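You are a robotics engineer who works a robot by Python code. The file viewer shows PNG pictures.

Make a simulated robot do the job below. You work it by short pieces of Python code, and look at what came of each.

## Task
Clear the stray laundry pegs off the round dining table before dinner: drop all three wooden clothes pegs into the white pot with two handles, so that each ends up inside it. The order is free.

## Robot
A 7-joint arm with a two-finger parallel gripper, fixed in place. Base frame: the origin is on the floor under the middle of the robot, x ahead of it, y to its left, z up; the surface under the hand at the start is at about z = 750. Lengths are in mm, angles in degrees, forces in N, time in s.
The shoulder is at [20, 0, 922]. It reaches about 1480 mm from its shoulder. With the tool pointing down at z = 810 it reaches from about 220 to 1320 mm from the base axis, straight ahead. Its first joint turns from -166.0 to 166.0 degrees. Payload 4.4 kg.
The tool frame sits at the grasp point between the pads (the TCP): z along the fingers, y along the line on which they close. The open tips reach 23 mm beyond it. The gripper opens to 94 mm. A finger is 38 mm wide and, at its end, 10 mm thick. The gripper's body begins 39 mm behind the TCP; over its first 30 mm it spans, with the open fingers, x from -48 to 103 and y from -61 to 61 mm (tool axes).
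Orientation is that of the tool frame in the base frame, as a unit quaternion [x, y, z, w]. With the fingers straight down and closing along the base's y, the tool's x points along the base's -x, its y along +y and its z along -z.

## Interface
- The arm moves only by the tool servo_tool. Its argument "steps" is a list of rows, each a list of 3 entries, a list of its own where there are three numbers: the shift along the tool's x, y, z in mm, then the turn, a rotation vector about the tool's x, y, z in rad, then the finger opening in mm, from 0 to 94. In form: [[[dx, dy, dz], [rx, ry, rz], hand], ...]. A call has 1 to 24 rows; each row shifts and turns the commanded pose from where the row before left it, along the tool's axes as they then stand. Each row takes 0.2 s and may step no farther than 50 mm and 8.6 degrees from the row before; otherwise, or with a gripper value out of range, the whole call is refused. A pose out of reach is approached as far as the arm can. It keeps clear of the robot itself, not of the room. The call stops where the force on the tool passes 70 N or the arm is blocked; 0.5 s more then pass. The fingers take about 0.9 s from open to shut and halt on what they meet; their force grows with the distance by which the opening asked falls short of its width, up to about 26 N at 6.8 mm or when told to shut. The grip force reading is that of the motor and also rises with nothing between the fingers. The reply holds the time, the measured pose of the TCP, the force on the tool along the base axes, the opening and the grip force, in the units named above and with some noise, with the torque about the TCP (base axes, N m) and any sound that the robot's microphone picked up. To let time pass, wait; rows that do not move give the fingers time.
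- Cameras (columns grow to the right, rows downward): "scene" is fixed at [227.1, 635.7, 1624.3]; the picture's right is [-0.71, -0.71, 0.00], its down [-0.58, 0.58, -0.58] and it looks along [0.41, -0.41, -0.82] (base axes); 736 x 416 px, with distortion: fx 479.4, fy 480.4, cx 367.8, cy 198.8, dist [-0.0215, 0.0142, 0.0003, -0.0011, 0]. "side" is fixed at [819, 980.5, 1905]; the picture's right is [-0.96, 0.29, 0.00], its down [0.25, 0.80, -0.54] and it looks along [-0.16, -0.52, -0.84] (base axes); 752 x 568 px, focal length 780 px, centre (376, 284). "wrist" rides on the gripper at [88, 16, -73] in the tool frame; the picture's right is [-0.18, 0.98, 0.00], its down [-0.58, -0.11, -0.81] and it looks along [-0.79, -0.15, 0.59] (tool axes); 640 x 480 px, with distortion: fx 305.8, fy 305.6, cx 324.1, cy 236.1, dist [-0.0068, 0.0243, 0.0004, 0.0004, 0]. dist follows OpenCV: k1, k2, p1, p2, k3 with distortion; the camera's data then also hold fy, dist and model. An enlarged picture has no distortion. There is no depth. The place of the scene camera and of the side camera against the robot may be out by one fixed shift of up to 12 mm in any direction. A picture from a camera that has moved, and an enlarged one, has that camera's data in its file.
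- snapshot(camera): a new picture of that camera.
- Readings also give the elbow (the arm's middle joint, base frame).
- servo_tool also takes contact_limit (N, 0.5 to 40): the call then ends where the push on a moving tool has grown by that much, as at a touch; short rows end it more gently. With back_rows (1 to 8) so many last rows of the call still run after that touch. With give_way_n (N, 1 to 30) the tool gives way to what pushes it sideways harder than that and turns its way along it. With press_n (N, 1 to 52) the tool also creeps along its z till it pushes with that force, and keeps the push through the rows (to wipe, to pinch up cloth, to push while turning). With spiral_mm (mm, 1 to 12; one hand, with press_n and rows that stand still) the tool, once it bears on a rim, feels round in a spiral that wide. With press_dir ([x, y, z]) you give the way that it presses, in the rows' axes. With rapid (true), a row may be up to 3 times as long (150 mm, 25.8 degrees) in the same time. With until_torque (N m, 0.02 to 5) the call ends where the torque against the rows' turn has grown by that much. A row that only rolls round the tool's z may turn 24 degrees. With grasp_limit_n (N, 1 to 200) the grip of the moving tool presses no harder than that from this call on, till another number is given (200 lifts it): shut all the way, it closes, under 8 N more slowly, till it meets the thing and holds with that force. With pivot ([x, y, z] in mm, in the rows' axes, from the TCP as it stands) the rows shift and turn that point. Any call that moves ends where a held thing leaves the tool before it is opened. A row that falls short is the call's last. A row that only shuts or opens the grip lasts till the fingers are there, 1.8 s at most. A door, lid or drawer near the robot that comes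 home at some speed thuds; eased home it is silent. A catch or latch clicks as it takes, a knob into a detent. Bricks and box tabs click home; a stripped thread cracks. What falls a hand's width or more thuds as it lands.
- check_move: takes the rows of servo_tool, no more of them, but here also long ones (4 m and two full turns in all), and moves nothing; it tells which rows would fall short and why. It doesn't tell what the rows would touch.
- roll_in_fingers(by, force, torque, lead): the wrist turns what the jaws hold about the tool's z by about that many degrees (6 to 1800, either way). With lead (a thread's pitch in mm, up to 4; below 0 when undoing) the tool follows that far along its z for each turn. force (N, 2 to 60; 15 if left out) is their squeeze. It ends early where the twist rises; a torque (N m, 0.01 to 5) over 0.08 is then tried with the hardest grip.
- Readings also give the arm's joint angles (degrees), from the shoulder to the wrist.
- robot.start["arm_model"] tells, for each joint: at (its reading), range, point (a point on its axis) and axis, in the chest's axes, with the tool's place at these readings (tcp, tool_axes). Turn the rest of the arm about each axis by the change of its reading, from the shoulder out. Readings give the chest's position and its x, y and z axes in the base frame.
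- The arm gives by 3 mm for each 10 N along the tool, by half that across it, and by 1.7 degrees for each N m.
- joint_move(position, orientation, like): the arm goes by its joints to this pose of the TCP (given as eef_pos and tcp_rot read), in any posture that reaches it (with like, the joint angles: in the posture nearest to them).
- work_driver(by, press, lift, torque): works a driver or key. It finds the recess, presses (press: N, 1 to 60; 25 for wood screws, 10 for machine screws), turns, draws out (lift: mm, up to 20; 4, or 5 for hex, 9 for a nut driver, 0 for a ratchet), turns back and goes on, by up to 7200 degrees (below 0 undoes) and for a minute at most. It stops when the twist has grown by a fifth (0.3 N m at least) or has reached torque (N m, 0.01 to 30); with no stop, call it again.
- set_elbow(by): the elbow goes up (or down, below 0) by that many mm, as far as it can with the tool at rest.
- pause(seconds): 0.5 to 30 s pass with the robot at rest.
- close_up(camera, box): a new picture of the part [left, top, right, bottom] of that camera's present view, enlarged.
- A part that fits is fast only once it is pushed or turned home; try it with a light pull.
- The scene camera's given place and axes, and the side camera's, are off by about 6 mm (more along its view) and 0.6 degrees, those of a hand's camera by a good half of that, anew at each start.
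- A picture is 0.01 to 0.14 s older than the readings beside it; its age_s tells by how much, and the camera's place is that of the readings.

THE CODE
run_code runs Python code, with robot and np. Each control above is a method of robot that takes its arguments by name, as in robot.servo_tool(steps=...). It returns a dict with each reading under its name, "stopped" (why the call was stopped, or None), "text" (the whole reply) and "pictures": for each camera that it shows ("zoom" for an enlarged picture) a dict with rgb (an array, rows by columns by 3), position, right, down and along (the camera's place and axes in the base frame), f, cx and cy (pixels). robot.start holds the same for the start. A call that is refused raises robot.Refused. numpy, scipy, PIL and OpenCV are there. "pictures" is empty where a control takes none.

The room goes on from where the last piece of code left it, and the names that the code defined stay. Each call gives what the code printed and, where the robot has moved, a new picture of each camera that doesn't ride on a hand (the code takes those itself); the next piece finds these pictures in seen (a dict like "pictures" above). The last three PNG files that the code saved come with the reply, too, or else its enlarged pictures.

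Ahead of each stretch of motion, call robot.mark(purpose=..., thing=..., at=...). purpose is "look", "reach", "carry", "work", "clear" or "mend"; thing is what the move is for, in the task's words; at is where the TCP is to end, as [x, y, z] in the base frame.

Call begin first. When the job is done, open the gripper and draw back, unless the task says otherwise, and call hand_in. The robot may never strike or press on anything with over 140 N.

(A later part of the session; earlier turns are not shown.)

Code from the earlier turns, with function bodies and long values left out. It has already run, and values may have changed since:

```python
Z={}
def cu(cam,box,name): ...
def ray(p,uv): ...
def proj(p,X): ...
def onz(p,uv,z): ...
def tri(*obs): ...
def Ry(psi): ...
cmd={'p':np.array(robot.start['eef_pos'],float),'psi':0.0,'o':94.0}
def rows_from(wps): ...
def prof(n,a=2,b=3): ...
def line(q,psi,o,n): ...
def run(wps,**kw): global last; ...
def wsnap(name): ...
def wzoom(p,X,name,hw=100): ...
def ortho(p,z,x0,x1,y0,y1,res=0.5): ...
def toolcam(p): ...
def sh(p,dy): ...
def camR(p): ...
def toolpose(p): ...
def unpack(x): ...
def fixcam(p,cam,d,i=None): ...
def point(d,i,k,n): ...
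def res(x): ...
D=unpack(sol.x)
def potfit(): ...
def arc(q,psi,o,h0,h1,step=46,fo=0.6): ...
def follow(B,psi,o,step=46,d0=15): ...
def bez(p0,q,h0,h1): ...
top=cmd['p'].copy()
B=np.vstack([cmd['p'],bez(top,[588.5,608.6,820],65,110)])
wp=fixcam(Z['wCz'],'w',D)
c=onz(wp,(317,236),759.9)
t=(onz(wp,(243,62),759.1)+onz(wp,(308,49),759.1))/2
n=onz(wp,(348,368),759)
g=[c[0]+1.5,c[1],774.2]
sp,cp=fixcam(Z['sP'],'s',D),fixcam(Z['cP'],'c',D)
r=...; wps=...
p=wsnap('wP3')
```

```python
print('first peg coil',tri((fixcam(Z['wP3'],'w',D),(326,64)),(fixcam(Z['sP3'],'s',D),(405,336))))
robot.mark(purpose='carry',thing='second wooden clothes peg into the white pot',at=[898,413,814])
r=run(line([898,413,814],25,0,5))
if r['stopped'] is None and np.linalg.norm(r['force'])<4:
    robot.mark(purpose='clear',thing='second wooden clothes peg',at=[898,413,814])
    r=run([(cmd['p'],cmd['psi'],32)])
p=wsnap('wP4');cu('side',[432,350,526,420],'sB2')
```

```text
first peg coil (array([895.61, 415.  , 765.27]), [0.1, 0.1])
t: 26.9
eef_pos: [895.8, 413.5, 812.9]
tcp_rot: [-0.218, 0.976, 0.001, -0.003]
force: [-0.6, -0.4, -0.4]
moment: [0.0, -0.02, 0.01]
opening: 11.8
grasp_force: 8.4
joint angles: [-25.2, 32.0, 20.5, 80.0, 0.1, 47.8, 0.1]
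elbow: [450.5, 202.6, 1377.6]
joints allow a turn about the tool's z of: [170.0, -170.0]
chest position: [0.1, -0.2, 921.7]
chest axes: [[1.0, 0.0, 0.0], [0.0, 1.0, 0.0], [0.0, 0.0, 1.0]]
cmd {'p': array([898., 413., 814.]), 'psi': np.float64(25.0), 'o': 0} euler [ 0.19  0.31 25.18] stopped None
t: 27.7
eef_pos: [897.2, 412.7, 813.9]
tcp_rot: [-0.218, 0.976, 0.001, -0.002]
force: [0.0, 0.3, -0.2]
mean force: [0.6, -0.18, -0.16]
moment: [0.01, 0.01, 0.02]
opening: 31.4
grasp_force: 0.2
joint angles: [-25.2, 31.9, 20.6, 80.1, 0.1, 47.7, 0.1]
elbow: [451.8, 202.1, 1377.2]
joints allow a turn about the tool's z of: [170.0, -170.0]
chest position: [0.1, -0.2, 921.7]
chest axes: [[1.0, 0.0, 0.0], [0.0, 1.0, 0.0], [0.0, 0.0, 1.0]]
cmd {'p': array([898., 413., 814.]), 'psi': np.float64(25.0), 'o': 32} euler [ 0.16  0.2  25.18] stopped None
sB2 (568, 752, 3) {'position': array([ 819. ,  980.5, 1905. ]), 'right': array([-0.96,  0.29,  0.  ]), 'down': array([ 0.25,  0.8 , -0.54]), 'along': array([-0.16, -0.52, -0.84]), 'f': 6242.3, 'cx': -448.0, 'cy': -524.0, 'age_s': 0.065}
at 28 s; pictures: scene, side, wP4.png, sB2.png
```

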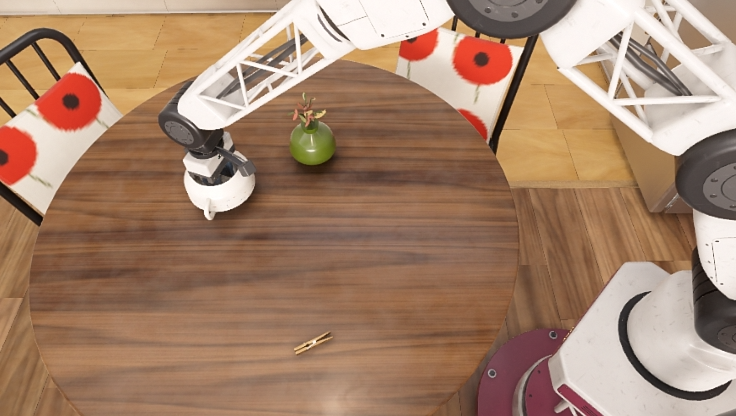

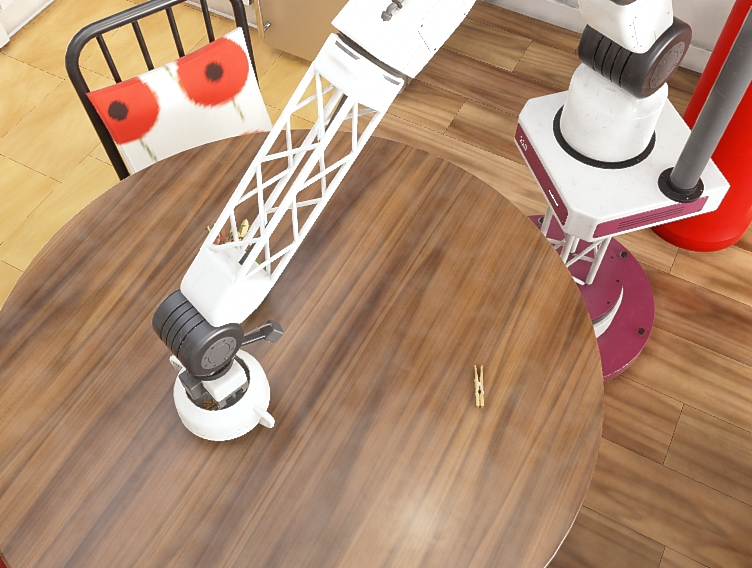

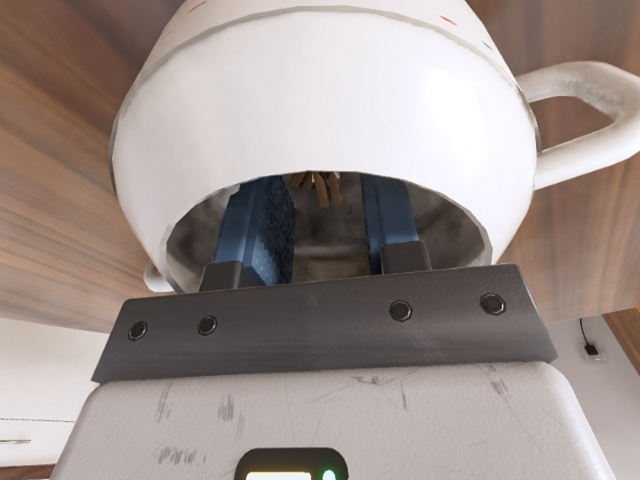

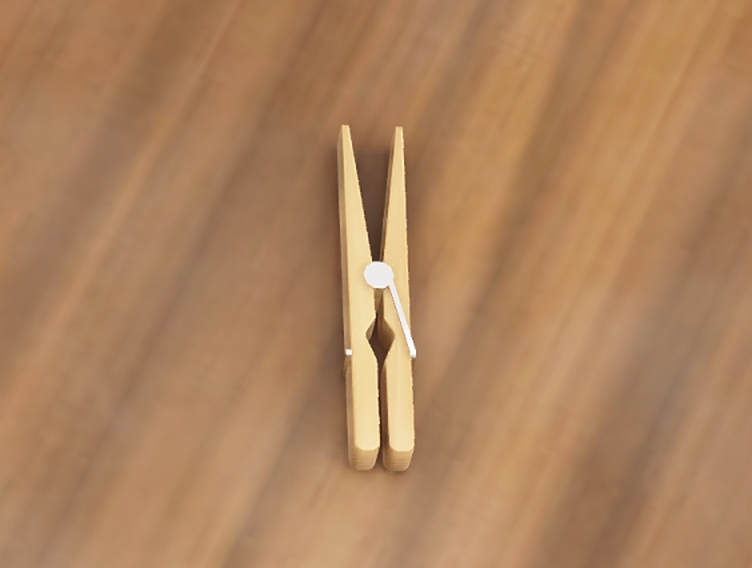

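```python
top=cmd['p'].copy();top[2]=878
g=np.array([502.4,501.7,774.3])
B=np.vstack([cmd['p'],bez(top,[g[0],g[1],806],65,125),[g[0],g[1],777.5]])
wps=follow(B,70.7,42,d0=70)
# finish the turn before the final descent
k=max(i for i,w in enumerate(wps) if w[0][2]>800);sc=(70.7-25)/(wps[k][1]-25)
wps=[(w[0],min(70.7,25+(w[1]-25)*sc),w[2]) for w in wps]+[(g,70.7,42)]
print(np.array([[*w[0],w[1],w[2]] for w in wps]).round())
print(robot.check_move(steps=rows_from(wps))['text'])
robot.mark(purpose='reach',thing='third wooden clothes peg',at=g.tolist())
r=run(wps)
p=wsnap('wB');print(toolpose(p)[0]);cu('side',[152,338,292,444],'sP4')
```

```text
[[898. 413. 829.  25.  32.]
 [898. 413. 859.  25.  32.]
 [883. 416. 897.  27.  32.]
 [842. 426. 911.  31.  32.]
 [798. 435. 916.  36.  32.]
 [755. 445. 917.  40.  42.]
 [711. 455. 914.  45.  42.]
 [668. 465. 909.  49.  42.]
 [625. 474. 900.  54.  42.]
 [583. 484. 887.  58.  42.]
 [543. 492. 868.  63.  42.]
 [512. 500. 837.  67.  42.]
 [502. 502. 807.  71.  42.]
 [502. 502. 786.  71.  42.]
 [502. 502. 778.  71.  42.]
 [502. 502. 774.  71.  42.]]
every row is in reach
t: 31.3
eef_pos: [501.6, 501.7, 773.6]
tcp_rot: [-0.579, 0.815, 0.001, 0.0]
force: [0.5, 0.0, -0.6]
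moment: [0.0, -0.04, 0.01]
opening: 41.5
grasp_force: 0.1
joint angles: [-46.2, 13.2, 29.3, 107.5, 0.3, 30.0, -24.8]
elbow: [259.6, 242.8, 1466.4]
joints allow a turn about the tool's z of: [190.0, -140.0]
chest position: [0.1, -0.2, 921.7]
chest axes: [[1.0, 0.0, 0.0], [0.0, 1.0, 0.0], [0.0, 0.0, 1.0]]
cmd {'p': array([502.4, 501.7, 774.3]), 'psi': 70.7, 'o': 42} euler [ 0.09 -0.07 70.78] stopped None
[501.74 504.1  774.9 ]
sP4 (568, 752, 3) {'position': array([ 819. ,  980.5, 1905. ]), 'right': array([-0.96,  0.29,  0.  ]), 'down': array([ 0.25,  0.8 , -0.54]), 'along': array([-0.16, -0.52, -0.84]), 'f': 4181.1, 'cx': 1201.2, 'cy': -289.4, 'age_s': 0.057}
at 31 s; pictures: scene, side, wB.png, sP4.png
```

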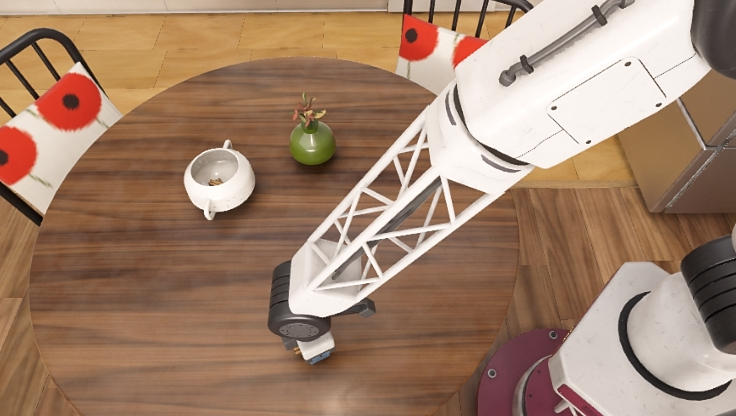

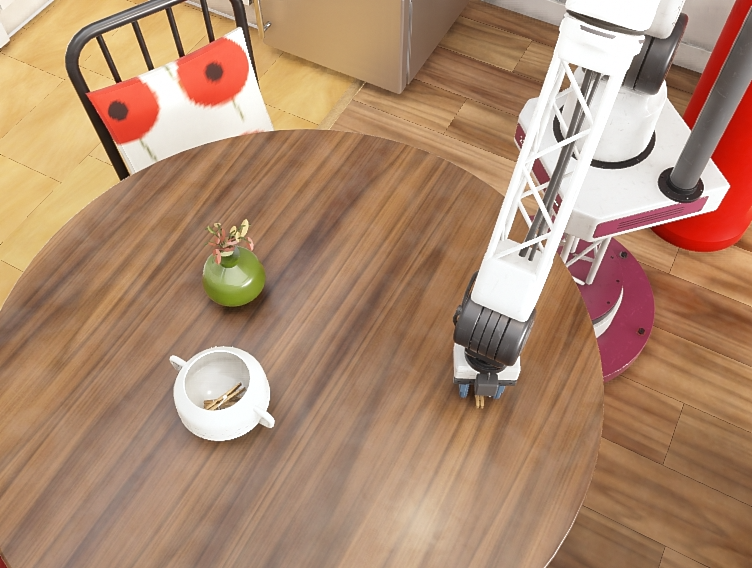

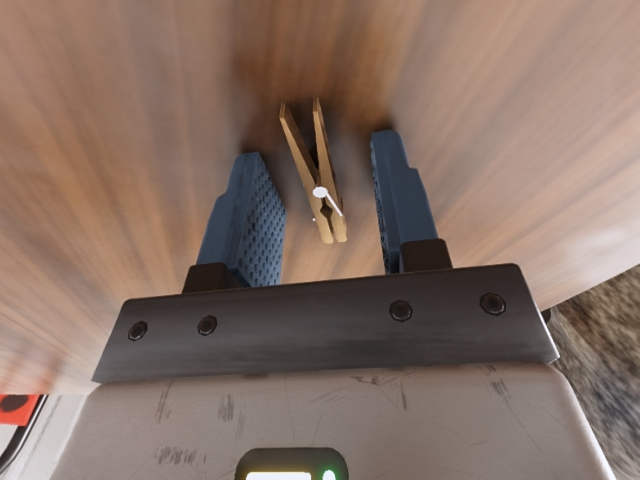

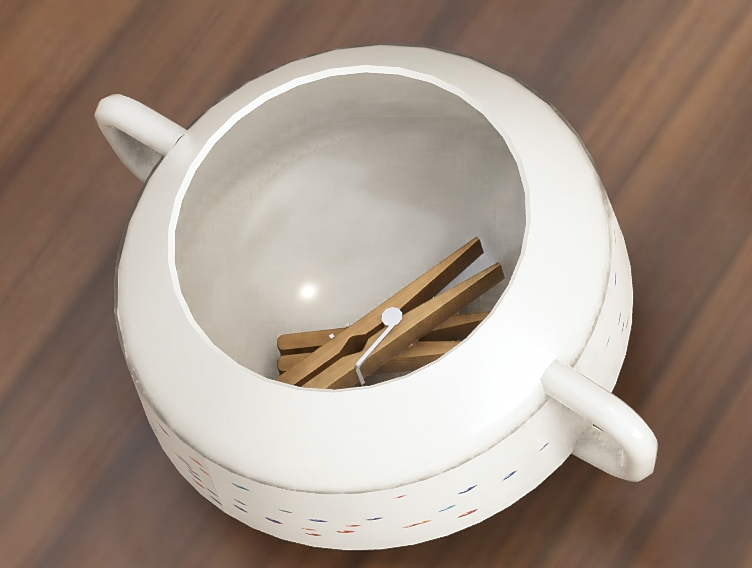

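```python
r=run([(cmd['p'],cmd['psi'],0)],grasp_limit_n=7.5)
p=wsnap('wB2')
# the coil must sit where it did in the two earlier grasps
def coil(p):
    g=p['rgb'][180:204,308:334].astype(float);m=(g.min(2)>120)&(g.max(2)-g.min(2)<25)
    return m.sum()
print(coil(p),coil(Z['wD2']),coil(Z['wP3']))
if 10.5<r['opening']<13 and r['grasp_force']>4 and coil(p)>60:
    wps=arc([898,413,890],45,0,150,65)
    wps+=[(np.array([898,413,z],float),45,0) for z in(878,858,836,821,815)]
    print(np.array([[*w[0],w[1]] for w in wps]).round())
    robot.mark(purpose='carry',thing='third wooden clothes peg into the white pot',at=[898,413,815])
    r=run(wps)
    p=wsnap('wP5')
```

```text
t: 33.9
eef_pos: [501.6, 501.6, 773.6]
tcp_rot: [-0.579, 0.815, 0.001, 0.0]
force: [0.0, 0.1, -0.9]
mean force: [0.02, 0.12, 0.05]
moment: [-0.01, 0.0, 0.01]
opening: 11.7
grasp_force: 8.5
joint angles: [-46.2, 13.2, 29.3, 107.5, 0.3, 29.9, -24.8]
elbow: [259.6, 242.8, 1466.4]
joints allow a turn about the tool's z of: [190.0, -140.0]
chest position: [0.1, -0.2, 921.7]
chest axes: [[1.0, 0.0, 0.0], [0.0, 1.0, 0.0], [0.0, 0.0, 1.0]]
cmd {'p': array([502.4, 501.7, 774.3]), 'psi': 70.7, 'o': 0} euler [ 0.09 -0.07 70.78] stopped None
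140 105 105
[[504. 501. 788.  71.]
 [513. 499. 815.  69.]
 [539. 493. 847.  67.]
 [573. 486. 870.  65.]
 [610. 477. 888.  62.]
 [649. 469. 901.  60.]
 [689. 460. 911.  58.]
 [730. 451. 917.  55.]
 [771. 442. 921.  53.]
 [812. 432. 922.  51.]
 [853. 423. 918.  48.]
 [882. 417. 910.  47.]
 [896. 413. 898.  45.]
 [898. 413. 890.  45.]
 [898. 413. 878.  45.]
 [898. 413. 858.  45.]
 [898. 413. 836.  45.]
 [898. 413. 821.  45.]
 [898. 413. 815.  45.]]
t: 38.3
eef_pos: [896.8, 414.0, 815.1]
tcp_rot: [-0.381, 0.924, -0.002, -0.001]
force: [0.0, 0.4, -0.5]
moment: [-0.01, 0.0, -0.01]
opening: 11.6
grasp_force: 8.6
joint angles: [-25.3, 31.8, 20.7, 80.0, -0.2, 47.6, -19.5]
elbow: [449.7, 203.5, 1377.9]
joints allow a turn about the tool's z of: [190.0, -150.0]
chest position: [0.1, -0.2, 921.7]
chest axes: [[1.0, 0.0, 0.0], [0.0, 1.0, 0.0], [0.0, 0.0, 1.0]]
cmd {'p': array([898., 413., 815.]), 'psi': 45, 'o': 0} euler [-0.17  0.19 44.82] stopped None
at 38 s; pictures: scene, side, wB2.png, wP5.png
```

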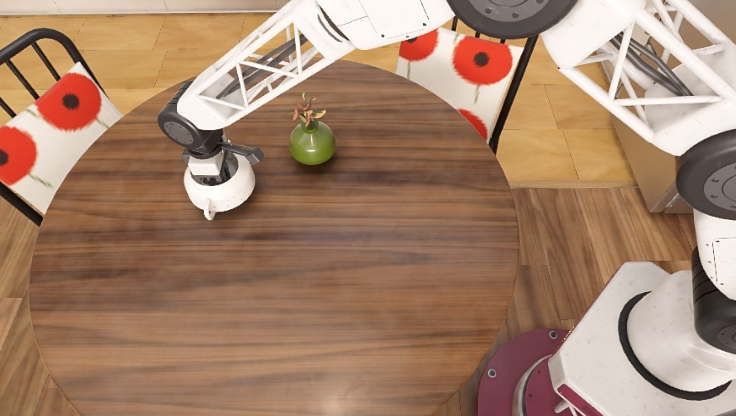

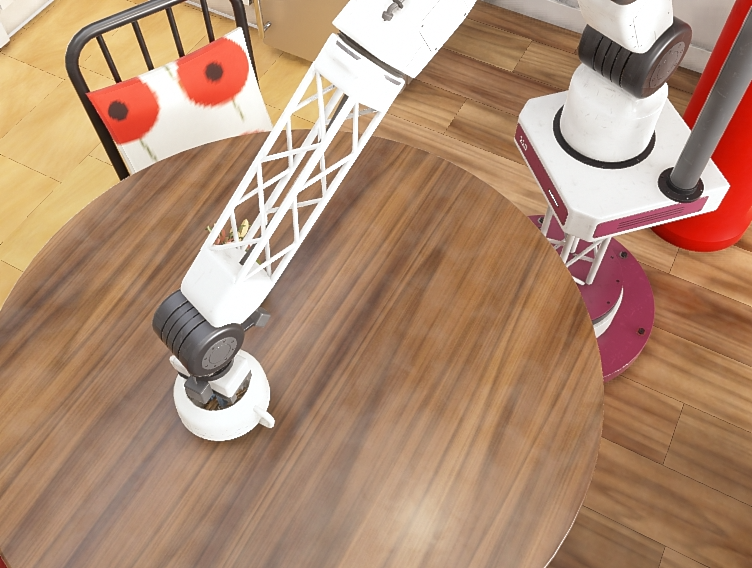

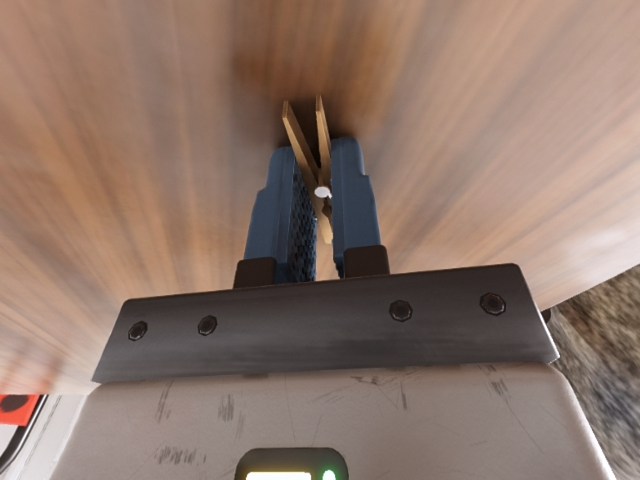

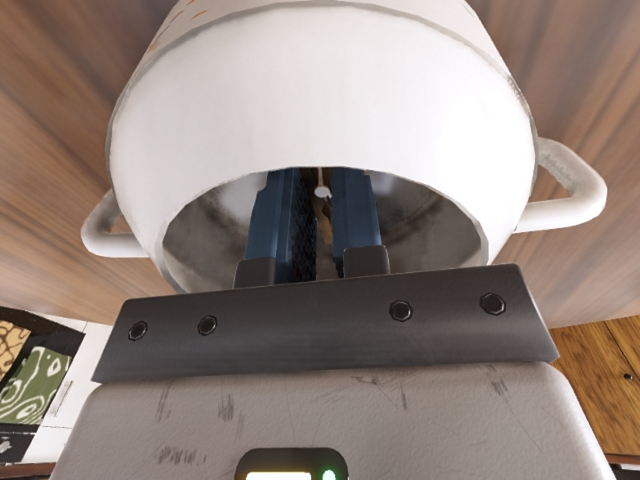

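```python
end=[820,413,1010]
robot.mark(purpose='clear',thing='third wooden clothes peg',at=end)
r=run([(cmd['p'],cmd['psi'],32)])
t=np.linspace(0,1,200)[:,None]
a,b,c=np.array([898,413,880.]),np.array([898,413,945.]),np.array(end,float)
B=np.vstack([cmd['p'],(1-t)**2*a+2*t*(1-t)*b+t*t*c])
wps=[(w[0],45,94 if w[0][2]>915 else 32) for w in follow(B,45,32)]
print(np.array([[*w[0],w[2]] for w in wps]).round())
r=run(wps)
cu('side',[152,338,292,444],'sPend');cu('scene',[140,135,300,225],'cPend');p=wsnap('wEnd')
```

```text
t: 39.1
eef_pos: [896.9, 414.0, 815.3]
tcp_rot: [-0.381, 0.924, -0.003, 0.0]
force: [-0.7, -0.1, 0.3]
mean force: [-0.2, -0.07, -0.07]
moment: [0.0, 0.03, 0.01]
opening: 31.5
grasp_force: 0.0
joint angles: [-25.3, 31.8, 20.7, 80.0, -0.2, 47.6, -19.5]
elbow: [449.7, 203.5, 1377.9]
joints allow a turn about the tool's z of: [190.0, -150.0]
chest position: [0.1, -0.2, 921.7]
chest axes: [[1.0, 0.0, 0.0], [0.0, 1.0, 0.0], [0.0, 0.0, 1.0]]
cmd {'p': array([898., 413., 815.]), 'psi': 45, 'o': 32} euler [-0.32  0.13 44.82] stopped None
[[ 898.  413.  829.   32.]
 [ 898.  413.  856.   32.]
 [ 897.  413.  897.   32.]
 [ 883.  413.  936.   94.]
 [ 860.  413.  970.   94.]
 [ 840.  413.  992.   94.]
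 [ 826.  413. 1005.   94.]
 [ 820.  413. 1010.   94.]]
t: 41.1
eef_pos: [818.6, 413.5, 1010.4]
tcp_rot: [-0.382, 0.924, -0.001, 0.0]
force: [0.3, -0.2, -0.4]
moment: [0.0, 0.02, -0.04]
opening: 94.1
grasp_force: 0.0
joint angles: [-27.3, 18.6, 18.0, 86.4, 0.0, 56.9, -17.6]
elbow: [327.5, 160.1, 1484.2]
joints allow a turn about the tool's z of: [190.0, -150.0]
chest position: [0.1, -0.2, 921.7]
chest axes: [[1.0, 0.0, 0.0], [0.0, 1.0, 0.0], [0.0, 0.0, 1.0]]
cmd {'p': array([ 820.,  413., 1010.]), 'psi': 45, 'o': 94} euler [-0.11  0.04 44.92] stopped None
sPend (568, 752, 3) {'position': array([ 819. ,  980.5, 1905. ]), 'right': array([-0.96,  0.29,  0.  ]), 'down': array([ 0.25,  0.8 , -0.54]), 'along': array([-0.16, -0.52, -0.84]), 'f': 4181.1, 'cx': 1201.2, 'cy': -289.4, 'age_s': 0.103}
cPend (416, 736, 3) {'position': array([ 227.1,  635.7, 1624.3]), 'right': array([-0.71, -0.71,  0.  ]), 'down': array([-0.58,  0.58, -0.58]), 'along': array([ 0.41, -0.41, -0.82]), 'f': 2196.2, 'cx': 1046.5, 'cy': 294.4, 'age_s': 0.057}
at 41 s; pictures: scene, side, sPend.png, cPend.png, wEnd.png
```

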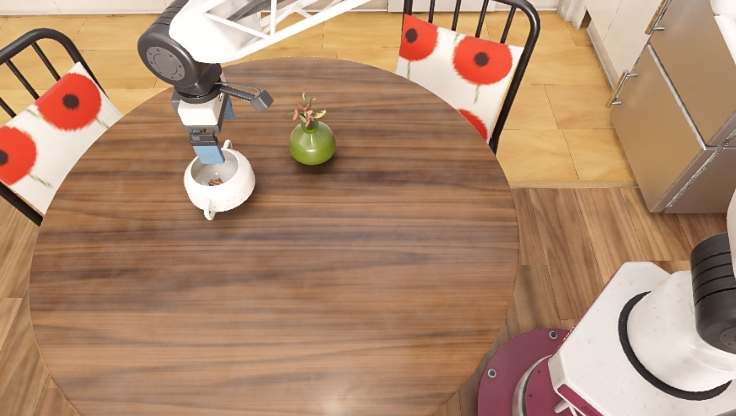

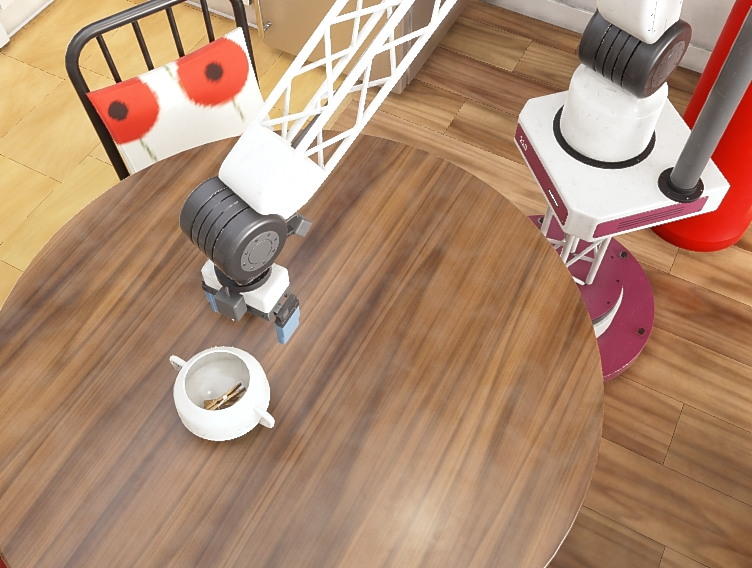

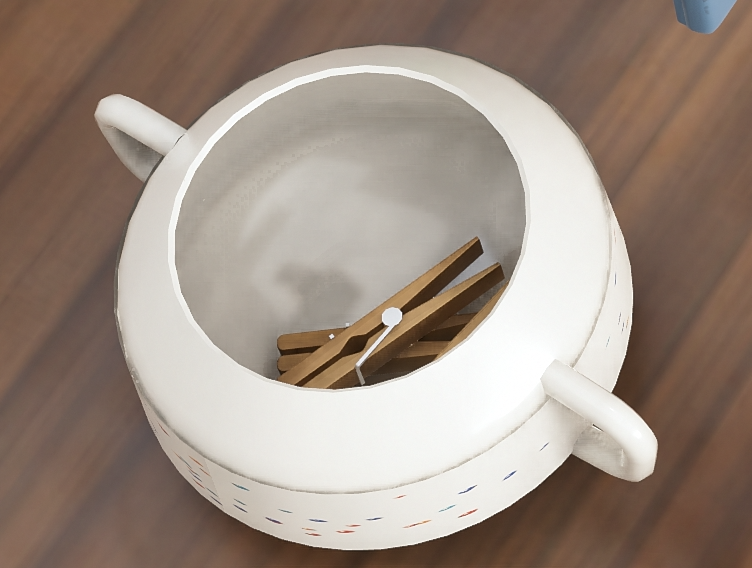

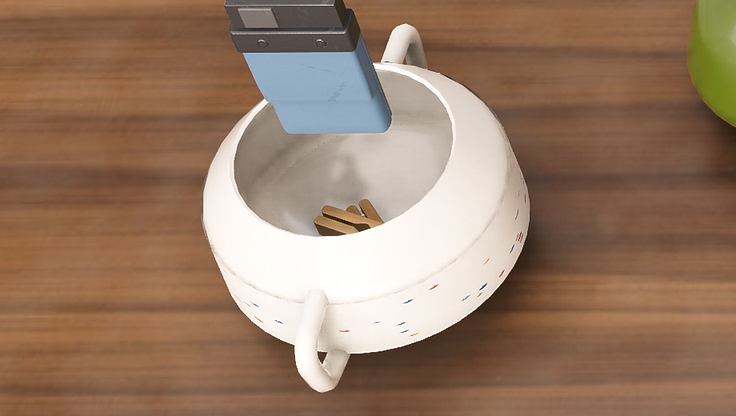

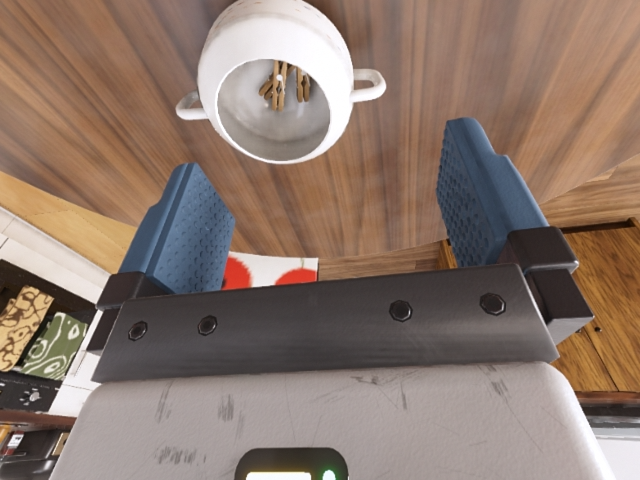

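```python
cu('wrist',[195,45,355,165],'wEndz')
```

```text
wEndz (480, 640, 3) {'position': array([ 744.9,  363.1, 1081.7]), 'right': array([-0.56,  0.83, -0.  ]), 'down': array([0.49, 0.33, 0.81]), 'along': array([ 0.67,  0.46, -0.59]), 'f': 1222.5, 'cx': 516.4, 'cy': 764.2, 'age_s': 0.034}
at 41 s; pictures: wEndz.png
```

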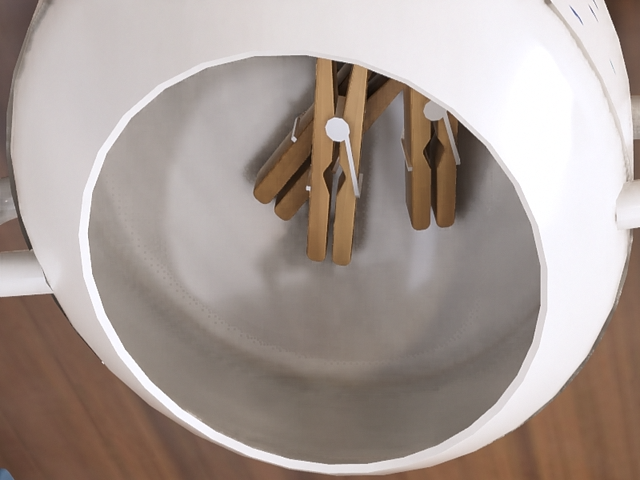

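Request:
hand_in()

```text
Handed in.
```

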